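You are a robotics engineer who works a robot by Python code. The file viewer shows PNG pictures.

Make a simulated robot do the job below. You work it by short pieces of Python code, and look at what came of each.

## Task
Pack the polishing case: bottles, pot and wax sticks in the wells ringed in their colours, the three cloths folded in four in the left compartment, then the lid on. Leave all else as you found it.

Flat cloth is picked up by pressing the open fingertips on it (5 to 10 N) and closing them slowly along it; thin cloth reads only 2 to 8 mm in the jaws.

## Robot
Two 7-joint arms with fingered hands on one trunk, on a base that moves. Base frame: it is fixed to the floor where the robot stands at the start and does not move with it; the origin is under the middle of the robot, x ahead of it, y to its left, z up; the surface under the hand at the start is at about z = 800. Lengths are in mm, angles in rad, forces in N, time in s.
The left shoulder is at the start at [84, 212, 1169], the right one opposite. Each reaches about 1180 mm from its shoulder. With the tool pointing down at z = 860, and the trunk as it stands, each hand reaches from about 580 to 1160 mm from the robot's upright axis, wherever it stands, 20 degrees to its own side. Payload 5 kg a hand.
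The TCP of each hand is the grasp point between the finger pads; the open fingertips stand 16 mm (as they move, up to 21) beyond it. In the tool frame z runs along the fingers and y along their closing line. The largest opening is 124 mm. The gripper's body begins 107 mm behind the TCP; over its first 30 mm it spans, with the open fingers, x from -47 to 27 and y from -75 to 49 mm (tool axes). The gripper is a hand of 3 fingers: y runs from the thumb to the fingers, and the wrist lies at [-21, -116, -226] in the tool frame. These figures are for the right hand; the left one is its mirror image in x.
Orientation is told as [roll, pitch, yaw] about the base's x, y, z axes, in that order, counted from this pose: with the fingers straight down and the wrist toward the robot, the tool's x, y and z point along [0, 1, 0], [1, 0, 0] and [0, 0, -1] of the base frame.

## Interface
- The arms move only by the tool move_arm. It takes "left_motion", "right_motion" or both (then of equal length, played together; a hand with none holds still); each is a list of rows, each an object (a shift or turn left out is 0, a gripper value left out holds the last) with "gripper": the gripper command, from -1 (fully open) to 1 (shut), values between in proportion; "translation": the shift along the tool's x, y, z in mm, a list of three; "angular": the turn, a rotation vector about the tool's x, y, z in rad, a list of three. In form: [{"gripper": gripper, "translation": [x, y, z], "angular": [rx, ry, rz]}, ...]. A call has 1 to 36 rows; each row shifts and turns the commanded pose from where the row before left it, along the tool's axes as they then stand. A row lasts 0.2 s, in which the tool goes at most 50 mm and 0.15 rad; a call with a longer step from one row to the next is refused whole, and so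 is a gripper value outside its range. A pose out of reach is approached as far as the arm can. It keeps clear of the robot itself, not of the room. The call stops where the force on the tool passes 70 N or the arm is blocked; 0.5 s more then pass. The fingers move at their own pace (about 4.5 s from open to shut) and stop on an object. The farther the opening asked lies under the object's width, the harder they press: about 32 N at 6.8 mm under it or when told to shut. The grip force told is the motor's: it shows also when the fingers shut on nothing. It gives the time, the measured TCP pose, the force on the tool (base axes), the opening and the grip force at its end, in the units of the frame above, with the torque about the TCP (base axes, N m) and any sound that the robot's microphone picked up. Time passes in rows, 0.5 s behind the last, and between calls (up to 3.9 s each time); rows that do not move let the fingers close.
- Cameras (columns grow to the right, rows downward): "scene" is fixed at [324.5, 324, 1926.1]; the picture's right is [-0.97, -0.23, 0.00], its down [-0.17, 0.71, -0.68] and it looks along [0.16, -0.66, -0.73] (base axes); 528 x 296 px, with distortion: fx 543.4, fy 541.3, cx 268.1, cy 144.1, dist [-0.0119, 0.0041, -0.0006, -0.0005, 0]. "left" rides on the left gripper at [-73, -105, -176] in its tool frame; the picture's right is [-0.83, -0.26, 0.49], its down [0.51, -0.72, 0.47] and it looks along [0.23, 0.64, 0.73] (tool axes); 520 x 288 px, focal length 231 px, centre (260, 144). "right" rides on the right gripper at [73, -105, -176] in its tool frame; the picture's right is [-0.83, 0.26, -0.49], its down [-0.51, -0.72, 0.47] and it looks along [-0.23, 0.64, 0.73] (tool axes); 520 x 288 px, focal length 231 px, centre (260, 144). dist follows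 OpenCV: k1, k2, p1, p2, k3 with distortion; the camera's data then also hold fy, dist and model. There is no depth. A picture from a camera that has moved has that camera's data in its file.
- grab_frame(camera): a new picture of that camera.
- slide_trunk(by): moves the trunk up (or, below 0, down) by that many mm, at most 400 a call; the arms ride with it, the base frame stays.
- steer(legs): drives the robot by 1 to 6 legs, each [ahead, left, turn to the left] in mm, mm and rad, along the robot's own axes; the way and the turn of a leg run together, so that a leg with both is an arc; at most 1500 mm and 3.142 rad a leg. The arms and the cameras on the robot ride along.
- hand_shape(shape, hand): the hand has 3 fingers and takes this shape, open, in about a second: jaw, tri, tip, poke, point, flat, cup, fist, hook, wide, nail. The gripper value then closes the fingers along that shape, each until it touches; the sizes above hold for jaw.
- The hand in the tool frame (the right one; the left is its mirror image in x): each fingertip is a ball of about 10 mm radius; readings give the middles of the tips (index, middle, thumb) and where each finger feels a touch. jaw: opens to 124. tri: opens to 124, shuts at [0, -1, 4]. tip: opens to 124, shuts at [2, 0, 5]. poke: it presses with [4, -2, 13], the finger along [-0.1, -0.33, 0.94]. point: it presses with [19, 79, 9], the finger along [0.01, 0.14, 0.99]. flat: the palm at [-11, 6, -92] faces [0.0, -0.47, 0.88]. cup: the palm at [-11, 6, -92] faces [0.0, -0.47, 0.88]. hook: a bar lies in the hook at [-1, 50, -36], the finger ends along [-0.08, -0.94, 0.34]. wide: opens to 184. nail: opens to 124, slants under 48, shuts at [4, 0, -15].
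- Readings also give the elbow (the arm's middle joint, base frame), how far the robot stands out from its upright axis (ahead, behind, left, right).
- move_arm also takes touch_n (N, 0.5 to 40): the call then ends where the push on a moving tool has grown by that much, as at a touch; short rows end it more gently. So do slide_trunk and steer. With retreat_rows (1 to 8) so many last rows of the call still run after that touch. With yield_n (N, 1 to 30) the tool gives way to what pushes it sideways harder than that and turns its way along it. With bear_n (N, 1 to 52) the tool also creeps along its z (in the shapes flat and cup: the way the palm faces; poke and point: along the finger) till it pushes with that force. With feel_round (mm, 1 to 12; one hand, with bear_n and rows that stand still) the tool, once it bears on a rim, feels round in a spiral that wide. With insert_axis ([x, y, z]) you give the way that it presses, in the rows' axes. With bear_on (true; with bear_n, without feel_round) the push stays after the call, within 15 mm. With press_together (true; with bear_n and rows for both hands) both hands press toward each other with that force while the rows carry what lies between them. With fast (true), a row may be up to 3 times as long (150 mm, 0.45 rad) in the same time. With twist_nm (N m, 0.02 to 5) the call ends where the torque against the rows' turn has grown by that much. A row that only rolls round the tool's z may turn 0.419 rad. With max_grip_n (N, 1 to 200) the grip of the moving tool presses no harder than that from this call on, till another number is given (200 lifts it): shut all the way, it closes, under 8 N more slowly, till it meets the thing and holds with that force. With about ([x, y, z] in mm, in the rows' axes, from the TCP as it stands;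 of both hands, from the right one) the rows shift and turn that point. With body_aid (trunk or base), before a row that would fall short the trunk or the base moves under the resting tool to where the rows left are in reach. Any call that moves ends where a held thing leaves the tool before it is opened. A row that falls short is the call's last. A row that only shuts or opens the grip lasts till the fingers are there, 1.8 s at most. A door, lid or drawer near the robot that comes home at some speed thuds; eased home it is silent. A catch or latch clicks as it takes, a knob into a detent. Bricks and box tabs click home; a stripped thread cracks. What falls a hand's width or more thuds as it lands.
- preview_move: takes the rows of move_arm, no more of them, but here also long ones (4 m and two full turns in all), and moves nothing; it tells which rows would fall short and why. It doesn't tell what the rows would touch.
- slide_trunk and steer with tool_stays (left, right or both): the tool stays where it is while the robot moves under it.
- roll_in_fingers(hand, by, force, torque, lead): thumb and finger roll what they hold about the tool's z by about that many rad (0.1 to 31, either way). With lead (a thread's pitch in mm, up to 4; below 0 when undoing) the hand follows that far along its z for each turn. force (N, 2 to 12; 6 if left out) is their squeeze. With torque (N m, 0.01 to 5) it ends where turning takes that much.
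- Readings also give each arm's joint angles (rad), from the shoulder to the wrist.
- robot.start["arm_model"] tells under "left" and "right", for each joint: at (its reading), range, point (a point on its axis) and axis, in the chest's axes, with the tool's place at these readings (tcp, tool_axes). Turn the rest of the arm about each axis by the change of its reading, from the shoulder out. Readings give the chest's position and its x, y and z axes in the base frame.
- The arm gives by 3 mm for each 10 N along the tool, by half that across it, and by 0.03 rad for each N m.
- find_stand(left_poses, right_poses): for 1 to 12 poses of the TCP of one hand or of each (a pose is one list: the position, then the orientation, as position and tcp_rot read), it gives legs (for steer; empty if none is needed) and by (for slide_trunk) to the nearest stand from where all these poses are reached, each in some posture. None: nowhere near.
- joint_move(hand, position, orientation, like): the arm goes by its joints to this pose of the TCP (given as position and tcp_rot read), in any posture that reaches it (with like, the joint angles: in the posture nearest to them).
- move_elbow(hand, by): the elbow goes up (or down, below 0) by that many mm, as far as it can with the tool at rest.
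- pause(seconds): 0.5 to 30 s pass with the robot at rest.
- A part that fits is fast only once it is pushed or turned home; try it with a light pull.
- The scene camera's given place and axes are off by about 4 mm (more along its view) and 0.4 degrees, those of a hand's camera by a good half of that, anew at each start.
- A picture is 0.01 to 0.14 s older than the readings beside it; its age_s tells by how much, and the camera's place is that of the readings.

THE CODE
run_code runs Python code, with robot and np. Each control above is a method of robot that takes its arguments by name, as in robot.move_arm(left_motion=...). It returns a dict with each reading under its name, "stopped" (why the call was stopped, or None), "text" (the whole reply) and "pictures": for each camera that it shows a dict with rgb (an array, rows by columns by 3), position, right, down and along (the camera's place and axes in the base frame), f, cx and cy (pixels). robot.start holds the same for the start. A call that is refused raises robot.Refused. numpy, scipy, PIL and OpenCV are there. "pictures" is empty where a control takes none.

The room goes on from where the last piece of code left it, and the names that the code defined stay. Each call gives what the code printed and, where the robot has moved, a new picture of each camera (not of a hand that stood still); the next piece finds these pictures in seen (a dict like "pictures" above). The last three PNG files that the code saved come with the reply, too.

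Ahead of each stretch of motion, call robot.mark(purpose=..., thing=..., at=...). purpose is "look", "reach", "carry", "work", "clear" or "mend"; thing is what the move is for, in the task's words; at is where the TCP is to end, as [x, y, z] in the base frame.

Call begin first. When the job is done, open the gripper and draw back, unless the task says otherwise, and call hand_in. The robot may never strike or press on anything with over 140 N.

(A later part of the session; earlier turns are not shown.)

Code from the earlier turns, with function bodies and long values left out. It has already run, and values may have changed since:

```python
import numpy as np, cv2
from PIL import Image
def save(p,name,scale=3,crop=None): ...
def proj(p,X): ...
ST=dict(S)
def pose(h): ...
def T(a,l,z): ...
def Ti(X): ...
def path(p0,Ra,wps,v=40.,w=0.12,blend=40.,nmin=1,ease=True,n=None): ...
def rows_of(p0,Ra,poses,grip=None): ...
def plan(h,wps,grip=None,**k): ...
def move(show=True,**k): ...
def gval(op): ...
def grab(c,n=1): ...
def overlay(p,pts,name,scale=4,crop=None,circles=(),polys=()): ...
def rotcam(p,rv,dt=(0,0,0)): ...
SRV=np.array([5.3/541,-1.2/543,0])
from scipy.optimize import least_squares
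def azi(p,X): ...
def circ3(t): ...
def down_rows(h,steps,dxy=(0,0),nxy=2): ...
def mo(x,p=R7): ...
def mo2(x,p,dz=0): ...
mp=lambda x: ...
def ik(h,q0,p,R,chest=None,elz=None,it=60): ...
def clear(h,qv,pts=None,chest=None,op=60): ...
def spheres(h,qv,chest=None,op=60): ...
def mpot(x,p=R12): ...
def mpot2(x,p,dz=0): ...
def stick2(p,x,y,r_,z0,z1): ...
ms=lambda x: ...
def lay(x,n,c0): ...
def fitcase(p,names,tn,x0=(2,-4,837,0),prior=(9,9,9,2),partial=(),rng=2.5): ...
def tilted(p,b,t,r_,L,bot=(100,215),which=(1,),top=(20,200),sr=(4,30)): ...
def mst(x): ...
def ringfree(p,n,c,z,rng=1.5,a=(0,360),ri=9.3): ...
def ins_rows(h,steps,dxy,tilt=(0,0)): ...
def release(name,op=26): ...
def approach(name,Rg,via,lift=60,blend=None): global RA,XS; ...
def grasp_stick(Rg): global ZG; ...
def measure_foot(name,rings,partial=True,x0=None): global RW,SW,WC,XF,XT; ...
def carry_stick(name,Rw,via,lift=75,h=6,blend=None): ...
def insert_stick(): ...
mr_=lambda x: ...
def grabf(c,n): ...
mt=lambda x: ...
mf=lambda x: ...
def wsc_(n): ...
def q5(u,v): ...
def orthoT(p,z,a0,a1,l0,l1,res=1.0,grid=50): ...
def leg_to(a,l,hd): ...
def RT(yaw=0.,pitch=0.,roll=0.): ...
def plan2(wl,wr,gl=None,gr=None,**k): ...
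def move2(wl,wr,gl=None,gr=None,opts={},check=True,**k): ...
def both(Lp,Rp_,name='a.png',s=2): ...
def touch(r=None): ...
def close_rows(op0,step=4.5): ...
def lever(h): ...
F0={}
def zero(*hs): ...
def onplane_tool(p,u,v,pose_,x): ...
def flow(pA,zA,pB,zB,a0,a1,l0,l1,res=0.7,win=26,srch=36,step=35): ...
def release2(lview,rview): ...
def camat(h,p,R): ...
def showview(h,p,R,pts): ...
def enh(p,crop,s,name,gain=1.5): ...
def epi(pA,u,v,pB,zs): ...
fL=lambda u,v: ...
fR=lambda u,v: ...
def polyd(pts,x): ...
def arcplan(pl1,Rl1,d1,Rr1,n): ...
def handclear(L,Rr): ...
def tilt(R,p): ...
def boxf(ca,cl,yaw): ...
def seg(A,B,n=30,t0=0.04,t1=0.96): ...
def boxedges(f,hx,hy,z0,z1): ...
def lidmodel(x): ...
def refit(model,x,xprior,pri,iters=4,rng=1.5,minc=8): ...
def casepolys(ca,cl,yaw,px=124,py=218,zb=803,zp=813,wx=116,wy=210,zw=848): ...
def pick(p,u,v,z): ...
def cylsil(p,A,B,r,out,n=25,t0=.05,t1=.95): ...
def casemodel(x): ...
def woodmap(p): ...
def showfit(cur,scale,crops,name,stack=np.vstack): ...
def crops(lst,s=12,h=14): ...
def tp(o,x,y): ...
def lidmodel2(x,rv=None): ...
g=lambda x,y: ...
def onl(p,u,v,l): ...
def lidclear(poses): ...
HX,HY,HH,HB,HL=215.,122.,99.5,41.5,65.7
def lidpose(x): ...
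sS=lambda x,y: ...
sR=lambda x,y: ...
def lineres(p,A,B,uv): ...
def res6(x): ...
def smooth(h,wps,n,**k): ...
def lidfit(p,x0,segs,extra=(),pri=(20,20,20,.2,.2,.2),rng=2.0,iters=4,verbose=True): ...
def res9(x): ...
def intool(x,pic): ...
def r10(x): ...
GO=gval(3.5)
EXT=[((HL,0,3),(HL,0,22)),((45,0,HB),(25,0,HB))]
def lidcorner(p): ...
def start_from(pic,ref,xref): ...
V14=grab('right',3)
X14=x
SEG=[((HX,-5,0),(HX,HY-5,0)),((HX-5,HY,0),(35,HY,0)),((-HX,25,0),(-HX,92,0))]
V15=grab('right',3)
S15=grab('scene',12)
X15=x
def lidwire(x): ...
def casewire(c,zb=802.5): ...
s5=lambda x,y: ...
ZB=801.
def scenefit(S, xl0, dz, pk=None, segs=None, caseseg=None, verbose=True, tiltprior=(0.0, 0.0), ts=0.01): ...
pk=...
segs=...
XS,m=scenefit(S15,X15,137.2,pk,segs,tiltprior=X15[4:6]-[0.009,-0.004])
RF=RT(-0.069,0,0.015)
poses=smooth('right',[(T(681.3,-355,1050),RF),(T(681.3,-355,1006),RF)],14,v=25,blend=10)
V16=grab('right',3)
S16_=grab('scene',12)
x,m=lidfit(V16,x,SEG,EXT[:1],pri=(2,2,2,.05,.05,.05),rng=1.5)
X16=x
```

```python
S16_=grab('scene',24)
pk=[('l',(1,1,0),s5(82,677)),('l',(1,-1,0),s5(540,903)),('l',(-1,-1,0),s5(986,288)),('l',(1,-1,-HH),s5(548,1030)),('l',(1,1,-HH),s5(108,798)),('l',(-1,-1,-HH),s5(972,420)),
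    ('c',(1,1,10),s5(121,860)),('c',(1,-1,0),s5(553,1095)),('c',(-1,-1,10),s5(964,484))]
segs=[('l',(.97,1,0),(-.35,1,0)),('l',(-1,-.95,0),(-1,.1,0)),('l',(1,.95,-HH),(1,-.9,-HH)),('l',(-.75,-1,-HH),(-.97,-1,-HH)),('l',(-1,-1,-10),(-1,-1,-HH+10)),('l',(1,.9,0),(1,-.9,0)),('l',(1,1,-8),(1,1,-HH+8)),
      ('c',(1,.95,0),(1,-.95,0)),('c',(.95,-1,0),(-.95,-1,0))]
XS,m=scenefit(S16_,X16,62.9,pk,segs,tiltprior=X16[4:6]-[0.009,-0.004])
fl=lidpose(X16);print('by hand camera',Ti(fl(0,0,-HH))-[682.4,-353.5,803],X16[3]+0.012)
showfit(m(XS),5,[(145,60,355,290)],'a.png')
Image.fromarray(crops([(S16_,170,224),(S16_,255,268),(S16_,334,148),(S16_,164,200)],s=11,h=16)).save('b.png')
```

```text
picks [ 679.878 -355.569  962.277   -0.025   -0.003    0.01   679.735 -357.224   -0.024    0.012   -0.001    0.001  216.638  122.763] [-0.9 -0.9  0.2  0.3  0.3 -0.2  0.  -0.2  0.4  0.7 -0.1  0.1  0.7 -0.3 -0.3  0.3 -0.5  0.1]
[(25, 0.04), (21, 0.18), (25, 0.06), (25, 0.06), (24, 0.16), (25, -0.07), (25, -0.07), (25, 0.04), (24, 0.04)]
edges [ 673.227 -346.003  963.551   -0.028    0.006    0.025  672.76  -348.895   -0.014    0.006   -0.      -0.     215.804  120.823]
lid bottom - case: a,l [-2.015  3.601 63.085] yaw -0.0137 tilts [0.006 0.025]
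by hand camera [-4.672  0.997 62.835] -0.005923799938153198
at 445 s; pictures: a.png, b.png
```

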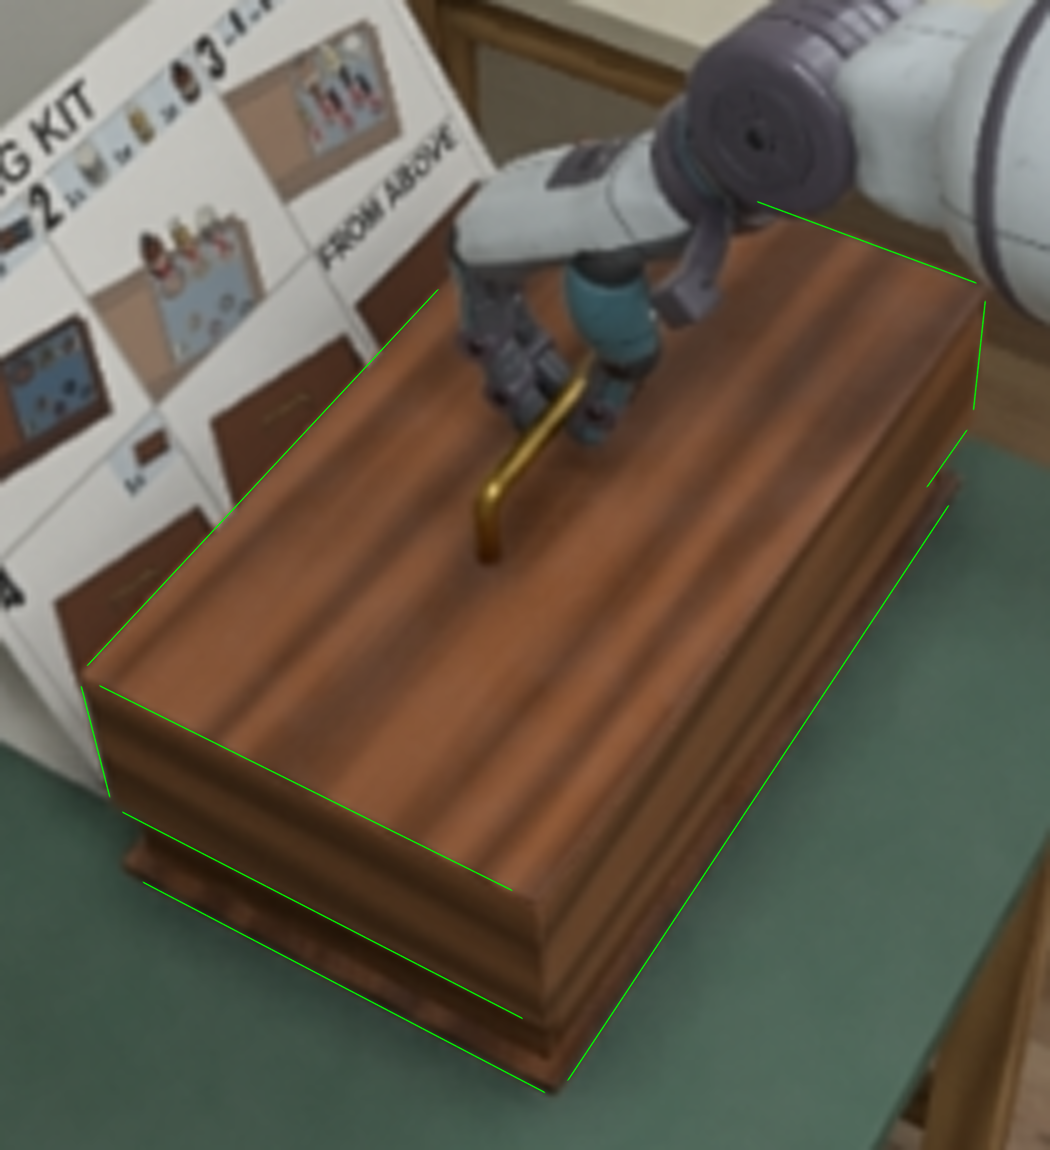

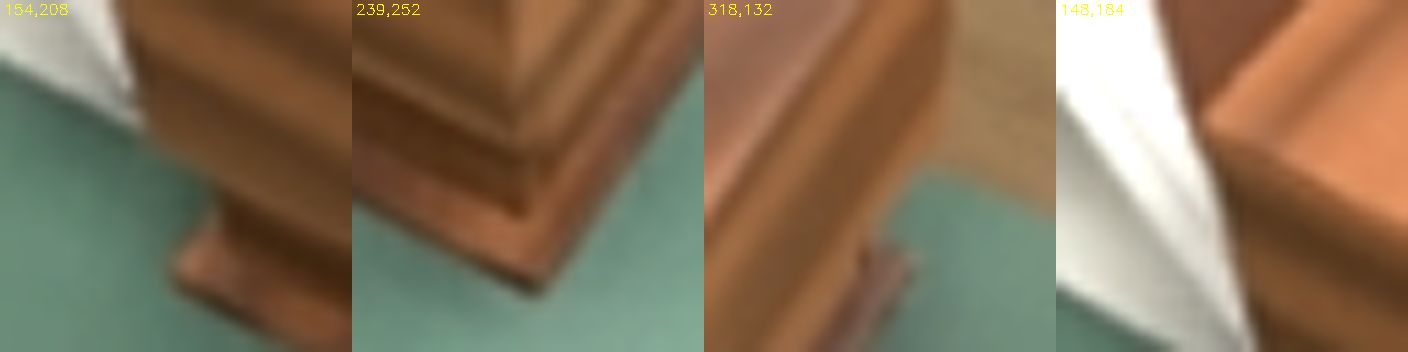

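```python
robot.mark(purpose='carry',thing='lid',at=[float(x) for x in T(682.6,-355.4,953)])
zero('right');p,R=pose('right')
RF=RT(-0.062,0.003,0.012)
P0=T(682.7,-355.4,0)
poses=[(p*0.5+0.5*(P0+[0,0,1002]),RF),(P0+[0,0,1000],RF)]+[(P0+[0,0,z],RF) for z in np.arange(997,949,-3.5)]
r=move(right_motion=rows_of(p,R,poses,GO),touch_n=3.5);touch();print(r['text'][:400])
print('dF',np.array(ST['right_ft_force'])-F0['right'][0],'dM',np.array(ST['right_moment'])-F0['right'][1])
V17=grab('right',3);S17=grab('scene',16)
x,m=lidfit(V17,start_from(V17,V16,X16),SEG,EXT[:1],pri=(2,2,2,.05,.05,.05),rng=4.0,iters=3)
x,m=lidfit(V17,x,SEG,EXT[:1],pri=(2,2,2,.05,.05,.05),rng=1.5);print(x,intool(x,V17));X17=x
save(S17,'b.png',5,crop=(145,60,355,290))
```

```text
t 449.1 stopped: stopped in row 16 (right hand): the force on the tool changed by as much as was asked; the commanded pose now lies on the row's line, as far along as the tool got
  right [560.9, -527.3, 955.7] T [ 682.661 -355.848  955.7  ] [0.019, 0.0, -0.335] F [-0.1, -1.3, -6.3] M [-0.12, 0.04, -0.06] open 6.3 grip 14.0 elbow [81.0, -305.0, 1330.1]
   left_fingertips: [[-7.5, 39.0, 4.8], [15.0, 40.7, 5.2], [0.0, -40.9, 2.7]]
   right_fingertips: [[9.4, 11.1, 4.8], [-15.9, 13.4, 5.2], [0.7, -15.1, 3.4]]
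   right_touch: [[9.3, 4.4, 3.1], [-16.3, 4.4, 2.2], [0.7, -7.1, 2.7]]
clock: 449.1
left_position: [870.6, 507.5, 991.1]
left_tcp_rot: [0.0, 0.105, -0.571]
left_ft_force: [-0.1, 0.4, -0.5]
left_moment: [-0.1, -0.05, -0.01]
left_opening: 58.8
left_finger_force: 0.1
left_shape: jaw
left_fingertips: [[-7.5, 39.0, 4.8], [15.0, 40.7, 5.2], [0.0, -40.9, 2.7]]
left_joint angles: [1.454, 1.103, -1.587, 1.77, 1.164, -0.88, 0.503]
left_elbow: [528.0, 908.8, 1320.1]
right_posit
dF [ 0.  -1.8  0. ] dM [-0.02  0.04  0.  ]
[(25, 0.1), (24, 0.03), (18, 0.07), (12, 0.17), (11, -0.48)]
[(25, 0.09), (25, 0.01), (16, 0.1), (12, 0.13), (11, -0.49)]
[ 682.248 -356.107  915.229   -0.003   -0.002   -0.   ] (array([-0.2, -0.4, -1. ]), array([ 0.998, -0.057,  0.021]), array([ 0.021, -0.   , -1.   ]))
at 449 s; pictures: scene, right, b.png
```

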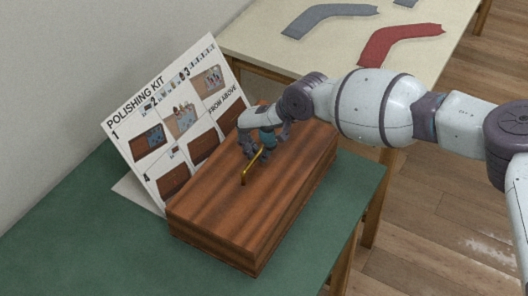

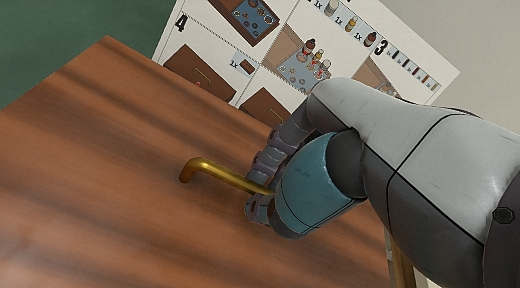

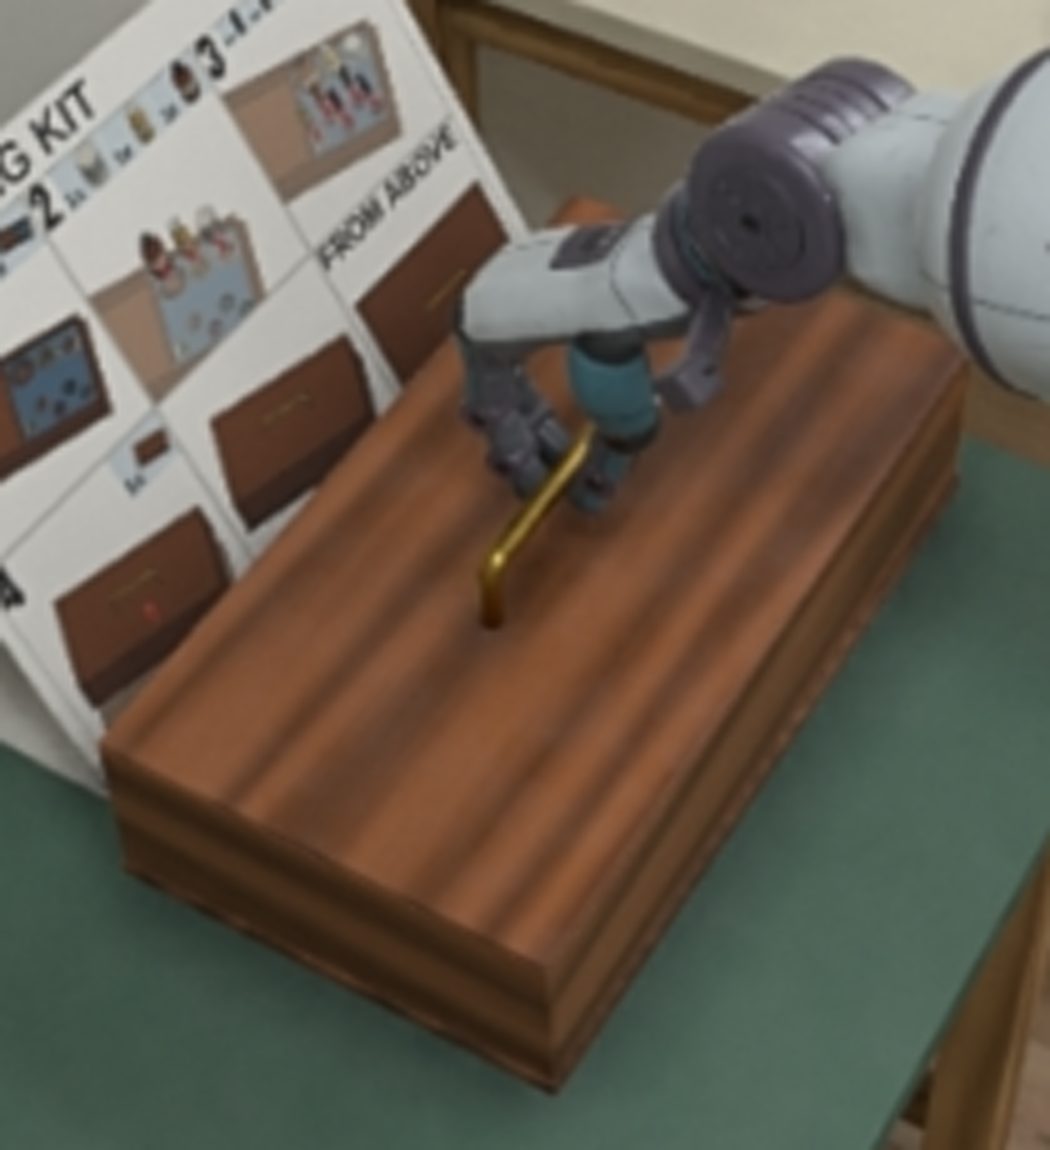

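```python
robot.mark(purpose='work',thing='lid',at=[float(x) for x in T(682.7,-355.5,950)])
p,R=pose('right')
RF=RT(-0.062,0.0,0.005)
r=move(right_motion=plan('right',[(T(682.7,-355.5,949),RF)],GO,n=5,ease=False)+[dict(),dict()]);touch()
print([ln for ln in r['text'].split('\n') if 'sound' in ln.lower() or 'heard' in ln.lower() or 'mean' in ln])
V18=grab('right',3);S18=grab('scene',16)
x,m=lidfit(V18,X17,SEG,EXT[:1],pri=(2,2,2,.05,.05,.05),rng=3.0,iters=3)
x,m=lidfit(V18,x,SEG,EXT[:1],pri=(2,2,2,.05,.05,.05),rng=1.5);print(x,intool(x,V18));X18=x
Image.fromarray(crops([(S_,u,v) for S_ in (S17,S18) for u,v in [(172,228),(215,250),(255,268),(332,152)]],s=11,h=16)).save('b.png')
```

```text
t 451.0 stopped: None
  right [561.1, -525.6, 951.8] T [ 682.394 -354.157  951.8  ] [0.007, 0.004, -0.335] F [0.4, -0.1, 0.6] M [-0.07, 0.03, -0.02] open 6.7 grip 15.3 elbow [82.0, -304.2, 1329.2]
   left_fingertips: [[-7.5, 39.0, 4.8], [15.0, 40.7, 5.2], [0.0, -40.9, 2.7]]
   right_fingertips: [[8.4, 10.0, 5.0], [-15.4, 12.8, 5.7], [-0.6, -15.7, 3.0]]
   right_touch: [[7.3, 4.3, 2.1], [-15.3, 4.4, 2.0], [0.7, -7.0, 0.9]]
['left_mean force: [0.21, 0.41, -0.17]', 'right_mean force: [0.12, -1.17, 0.76]']
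[(24, -0.01), (25, 0.07), (24, -0.08), (11, 1.1), (12, -0.81)]
[(24, 0.01), (25, 0.01), (21, 0.03), (10, 0.42), (7, -1.18)]
[ 673.27  -353.801  916.316   -0.025   -0.013   -0.039] (array([  0.3, -10.8,  -5.9]), array([ 0.999, -0.035,  0.02 ]), array([ 0.018, -0.043, -0.999]))
at 451 s; pictures: scene, right, b.png
```

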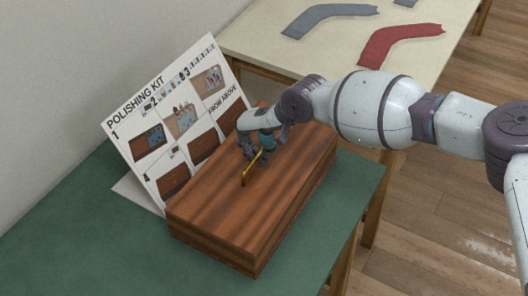

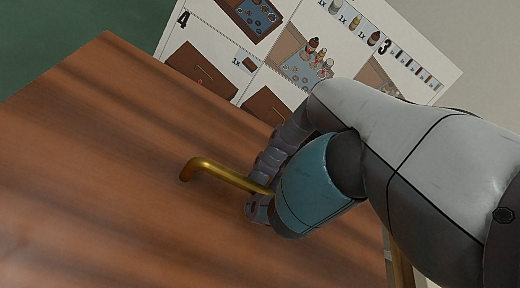

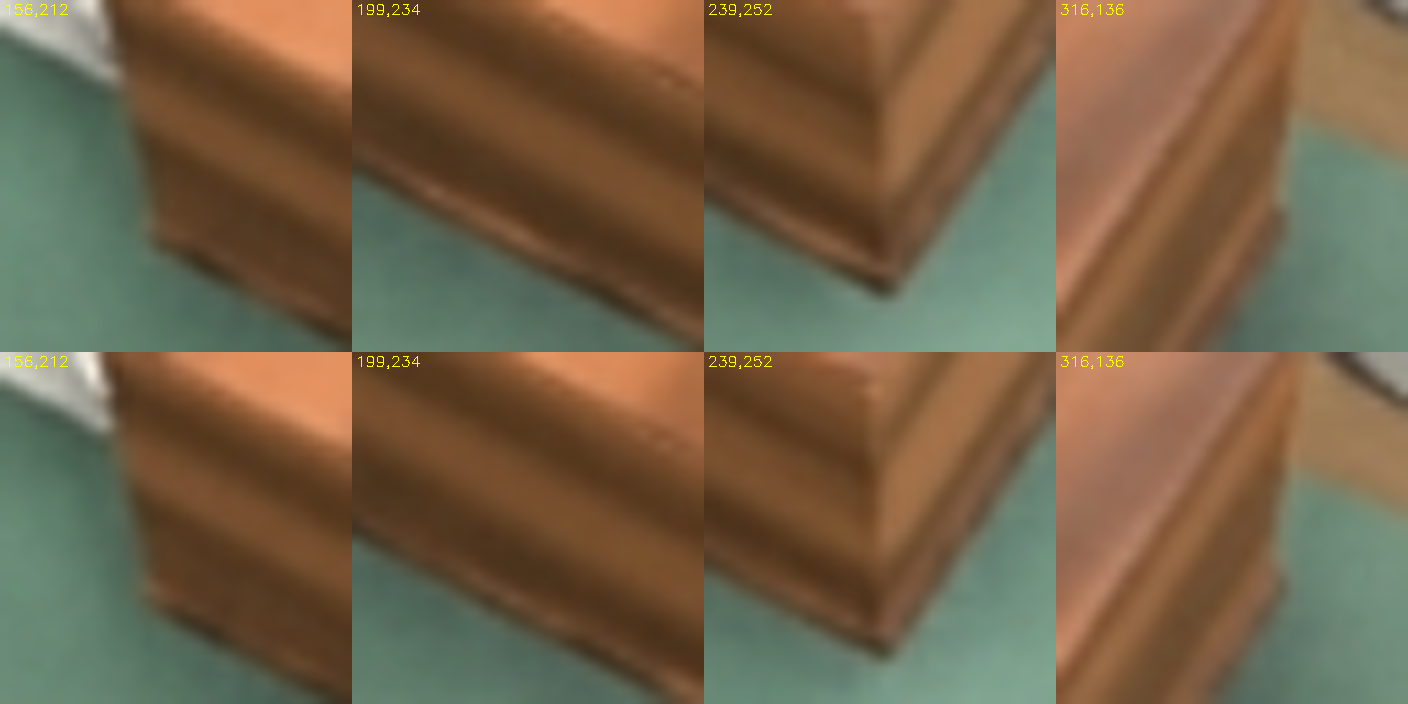

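```python
robot.mark(purpose='work',thing='lid',at=[float(x) for x in T(682.5,-355,927)])
RF=RT(-0.03,0,0)
gl=[gval(40)]*8
r=move(right_motion=[dict(gripper=gval(40))]+plan('right',[(T(682.5,-355,937),RF)],gval(40),n=4));zero('right')
r=move(right_motion=[dict()]*12,bear_n=32);touch();print(lever('right'))
print(r['text'].split('right_position')[1])
S19_=grab('scene',16)
Image.fromarray(crops([(S_,u,v) for S_ in (S18,S19_) for u,v in [(172,228),(215,250),(255,268),(332,152)]],s=11,h=16)).save('b.png')
```

```text
t 455.2 stopped: None
  right [561.5, -526.9, 934.3] T [ 683.131 -355.3    934.3  ] [-0.007, -0.007, -0.304] F [0.3, 0.0, 0.1] M [0.0, 0.03, 0.0] open 39.9 grip 0.1 elbow [87.0, -303.0, 1321.9]
t 457.9 stopped: None
  right [561.8, -527.9, 929.6] T [ 683.69  -356.182  929.6  ] [-0.002, -0.016, -0.309] F [-1.0, -2.5, 29.9] M [0.2, -0.01, 0.01] open 39.7 grip 0.2 elbow [92.0, -302.0, 1315.9]
   left_fingertips: [[-7.5, 39.0, 4.8], [15.0, 40.7, 5.2], [0.0, -40.9, 2.7]]
   right_fingertips: [[8.4, 28.2, 4.9], [-16.5, 28.3, 4.7], [0.0, -30.6, 2.7]]
   right_touch: [[13.7, 30.4, 15.7], -, [4.8, -35.7, 16.6]]
[ 8.235 -0.761 29.798]
: [561.8, -527.9, 929.6]
right_tcp_rot: [-0.002, -0.016, -0.309]
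right_ft_force: [-1.0, -2.5, 29.9]
right_mean force: [-0.53, -1.48, 25.25]
right_moment: [0.2, -0.01, 0.01]
right_opening: 39.7
right_finger_force: 0.2
right_shape: jaw
right_fingertips: [[8.4, 28.2, 4.9], [-16.5, 28.3, 4.7], [0.0, -30.6, 2.7]]
right_touch: [[13.7, 30.4, 15.7], -, [4.8, -35.7, 16.6]]
right_joint angles: [1.299, 1.295, -1.578, 1.131, 1.817, -0.532, -0.267]
right_elbow: [92.0, -302.0, 1315.9]
right joints allow a turn about the tool's z of: [0.0, -0.873]
trunk travel left (down, up): [-563.0, 0.0]
robot x, y, heading: [120.8, 378.0, -0.278]
stands out: [770.0, 260.0, 700.0, 840.0]
chest position: [104.6, 385.4, 1381.4]
chest axes: [[0.9556, -0.2715, -0.1149], [0.273, 0.962, -0.0022], [0.1111, -0.0292, 0.9934]]
at 458 s; pictures: scene, right, b.png
```

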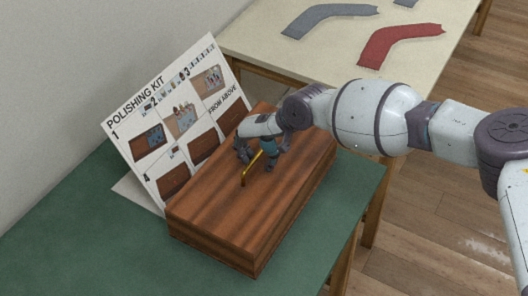

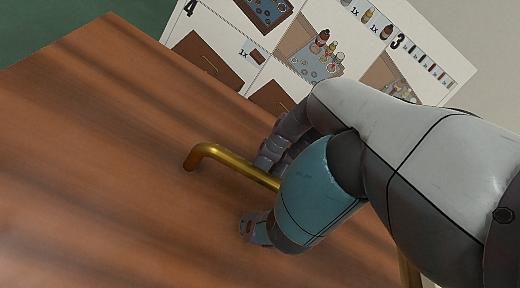

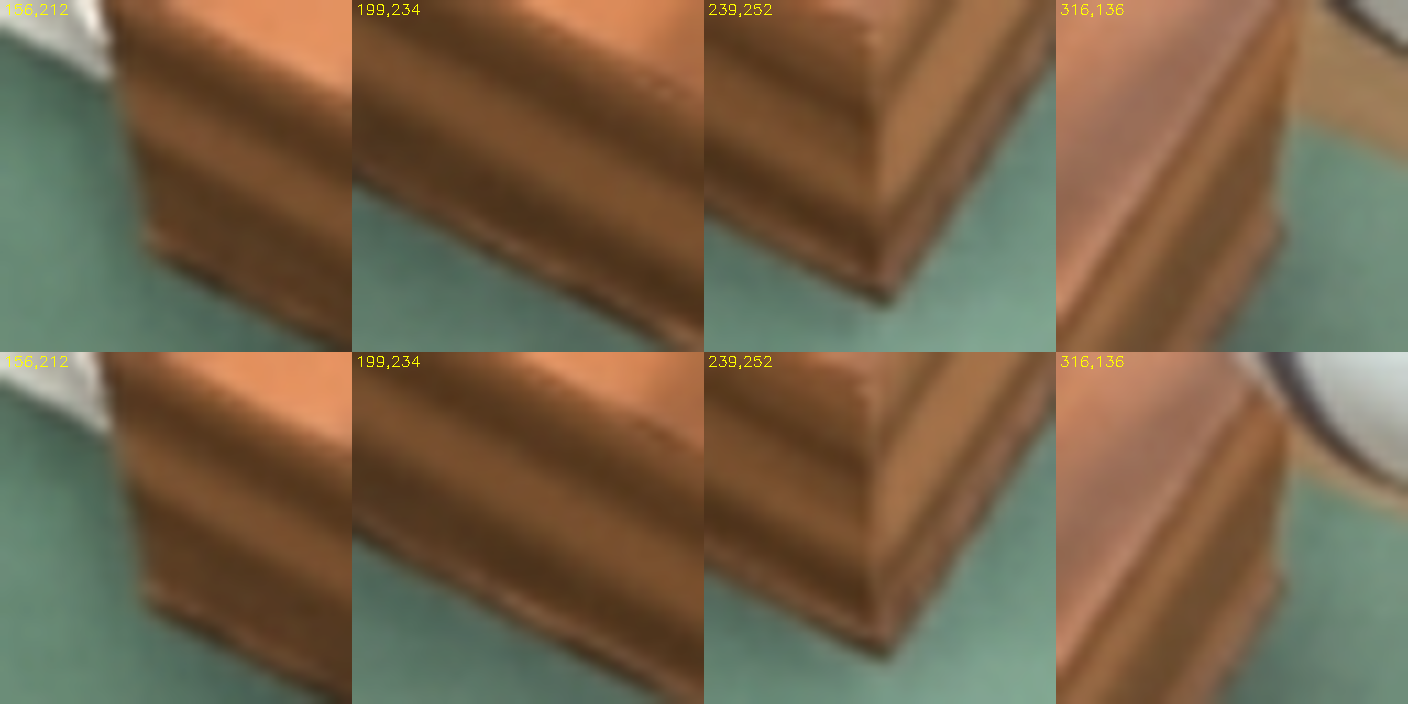

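```python
robot.mark(purpose='clear',thing='lid',at=[float(x) for x in T(470,-270,1040)])
p,R=pose('right')
wps=[(T(683,-356,1015),RT(-0.02,0)),(T(470,-270,1040),RT(0.1,0.0))]
poses=path(p,R,wps,v=28,blend=35)
g=[gval(44)]*3+[-1.0]*(len(poses)-3)
rows=rows_of(p,R,poses,g);pv=robot.preview_move(right_motion=rows)['text'];print(len(rows),pv)
if 'every row' in pv:
    r=move(right_motion=rows)
    VF=grab('right',8);SF=grab('scene',16);LF=grab('left',3)
    enh(VF,(60,0,420,288),3,'a.png',1.7);save(SF,'b.png',4,crop=(90,20,400,296))
    S0=robot.start['pictures']['scene']['rgb']
    Image.fromarray(np.vstack([cv2.resize(i,None,fx=2,fy=2,interpolation=cv2.INTER_CUBIC) for i in (S0,SF['rgb'])])).save('c.png')
```

```text
13 every row is in reach
right fingertips at the last pose, as now bent (base frame): [[409.0, -384.0, 1020.0], [406.0, -408.0, 1020.0], [350.0, -382.0, 1023.0]]
t 460.9 stopped: None
  right [380.0, -387.2, 1025.2] T [ 470.599 -269.926 1025.2  ] [0.0, 0.011, -0.173] F [-0.1, 0.5, 0.0] M [-0.08, -0.02, -0.04] open 118.0 grip 0.2 elbow [-133.0, -261.9, 1403.0]
at 461 s; pictures: scene, right, a.png, b.png, c.png
```

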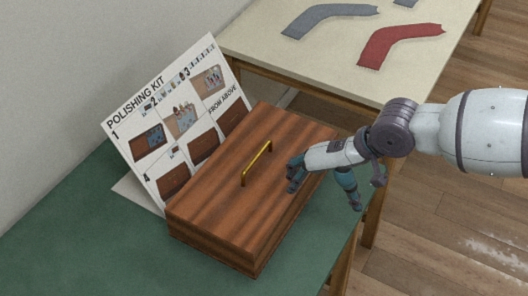

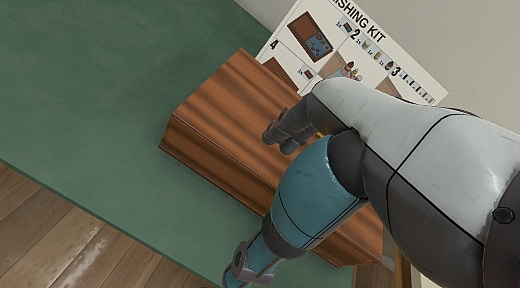

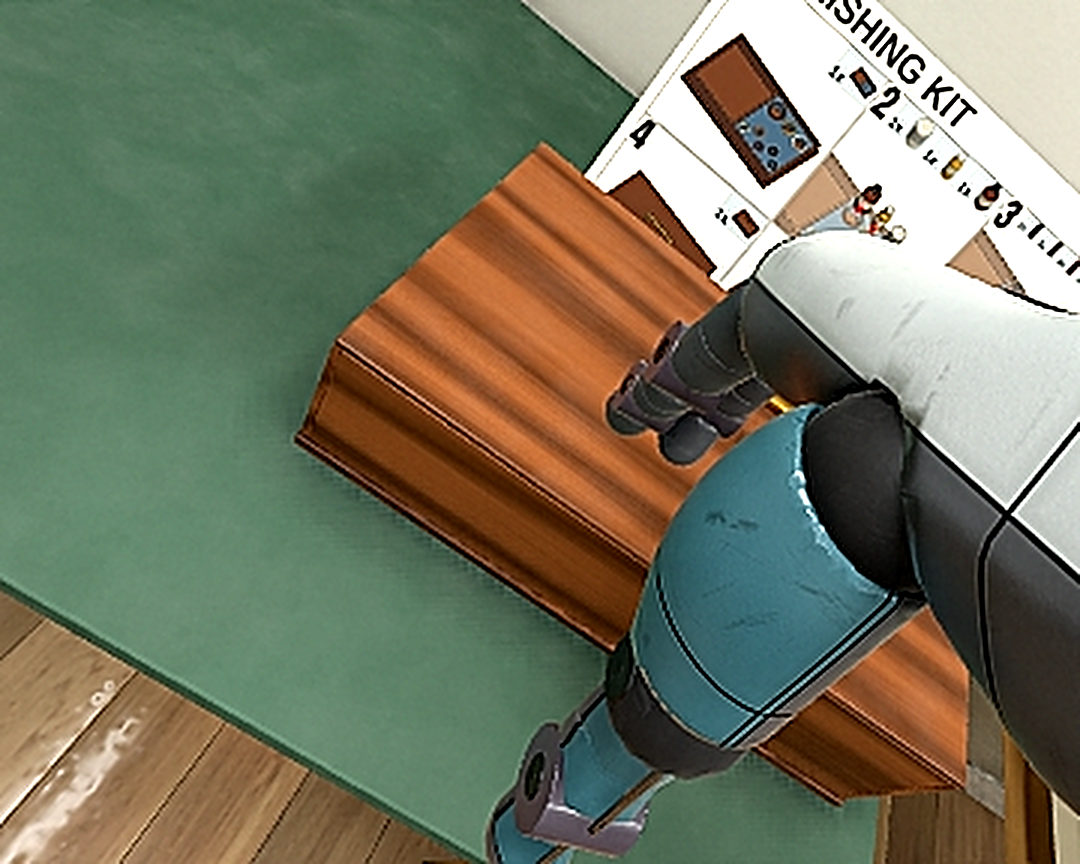

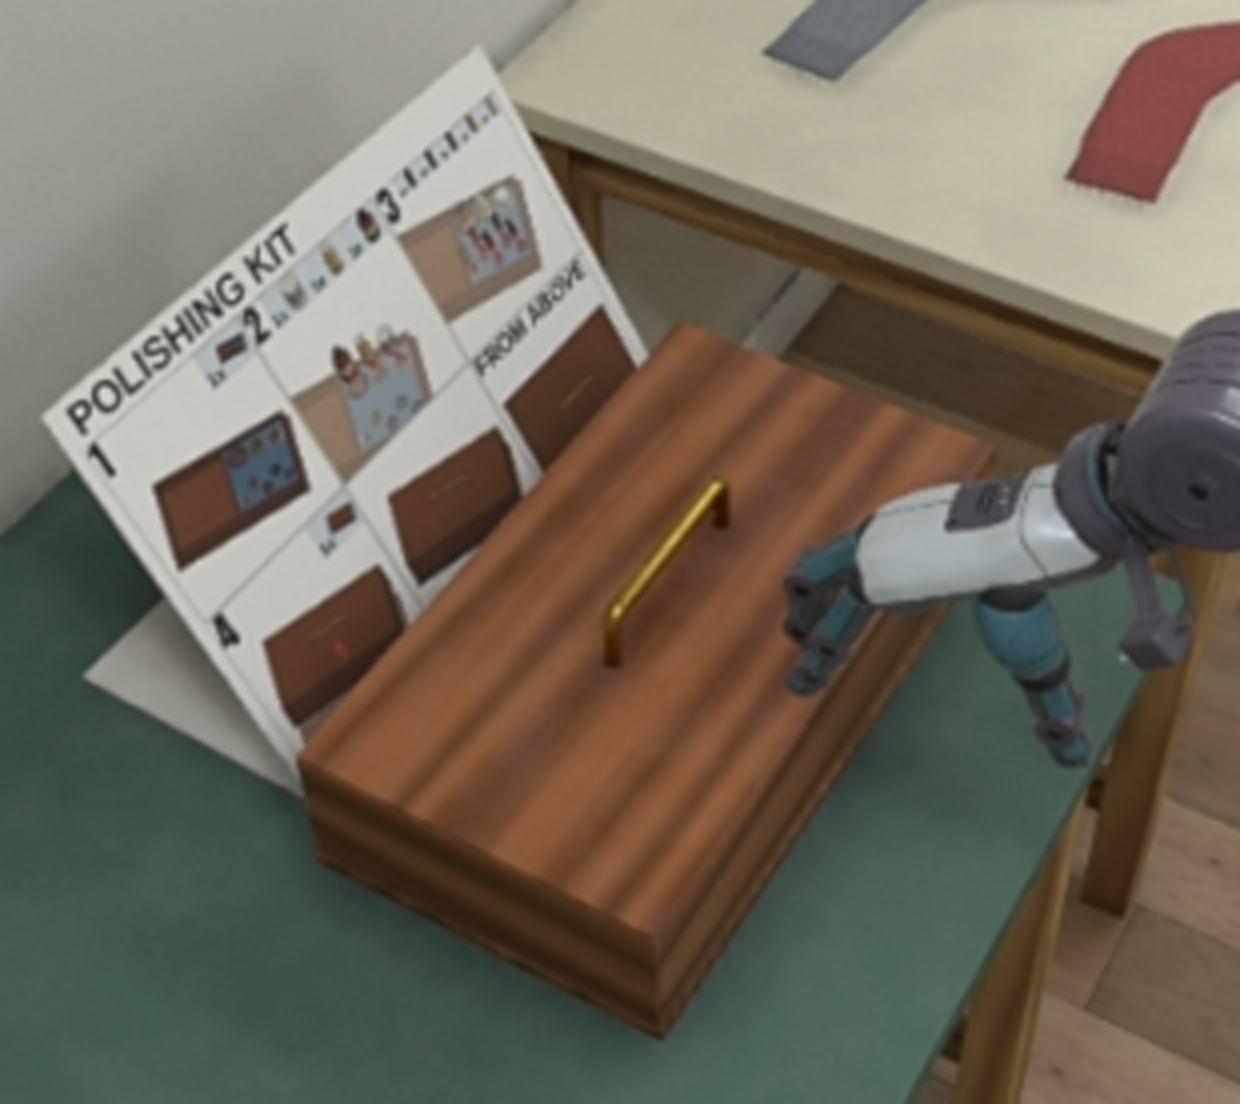

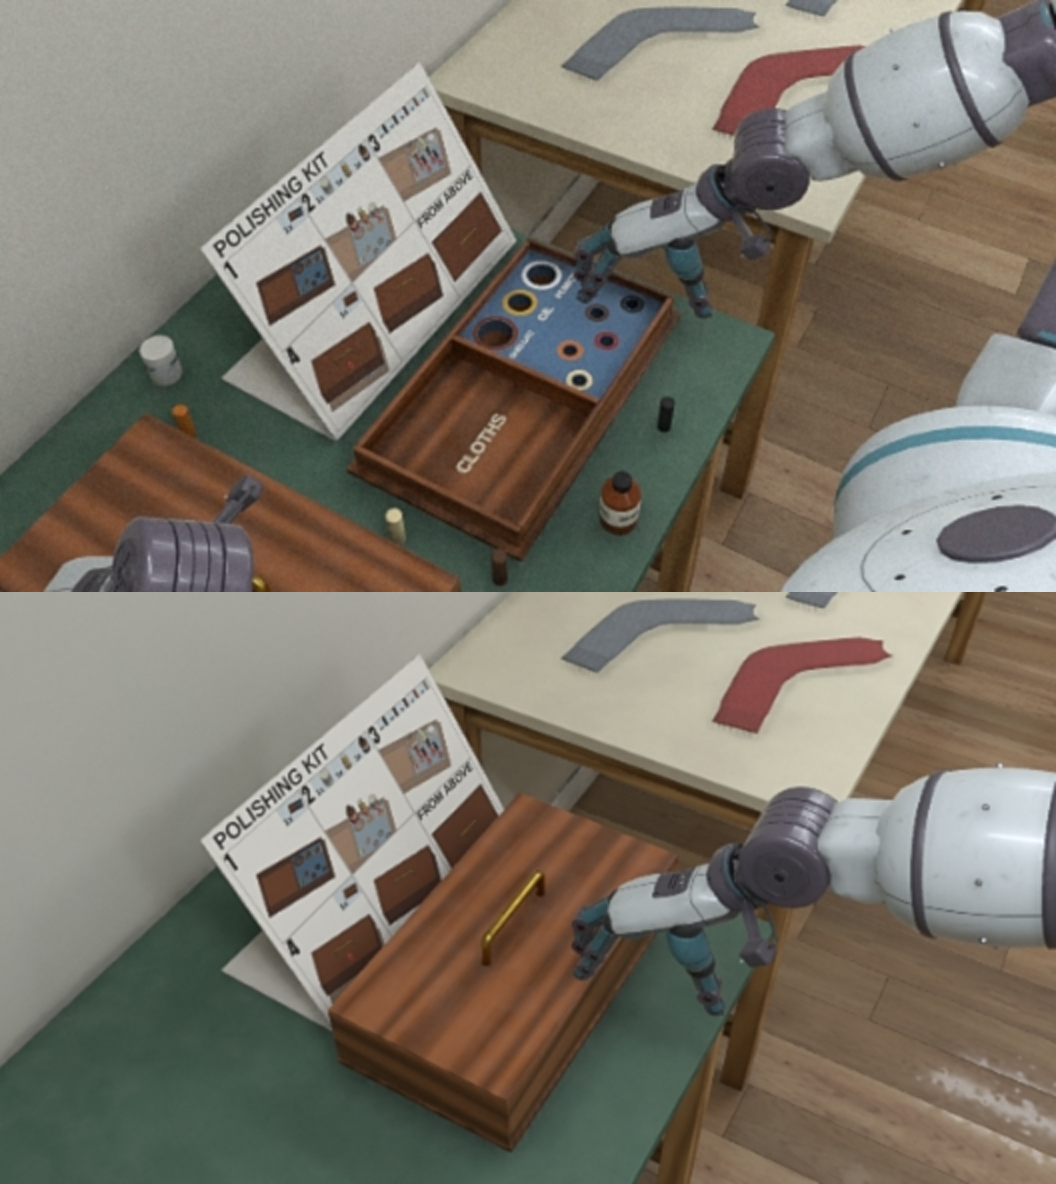

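Request:
hand_in()

```text
Handed in.
```

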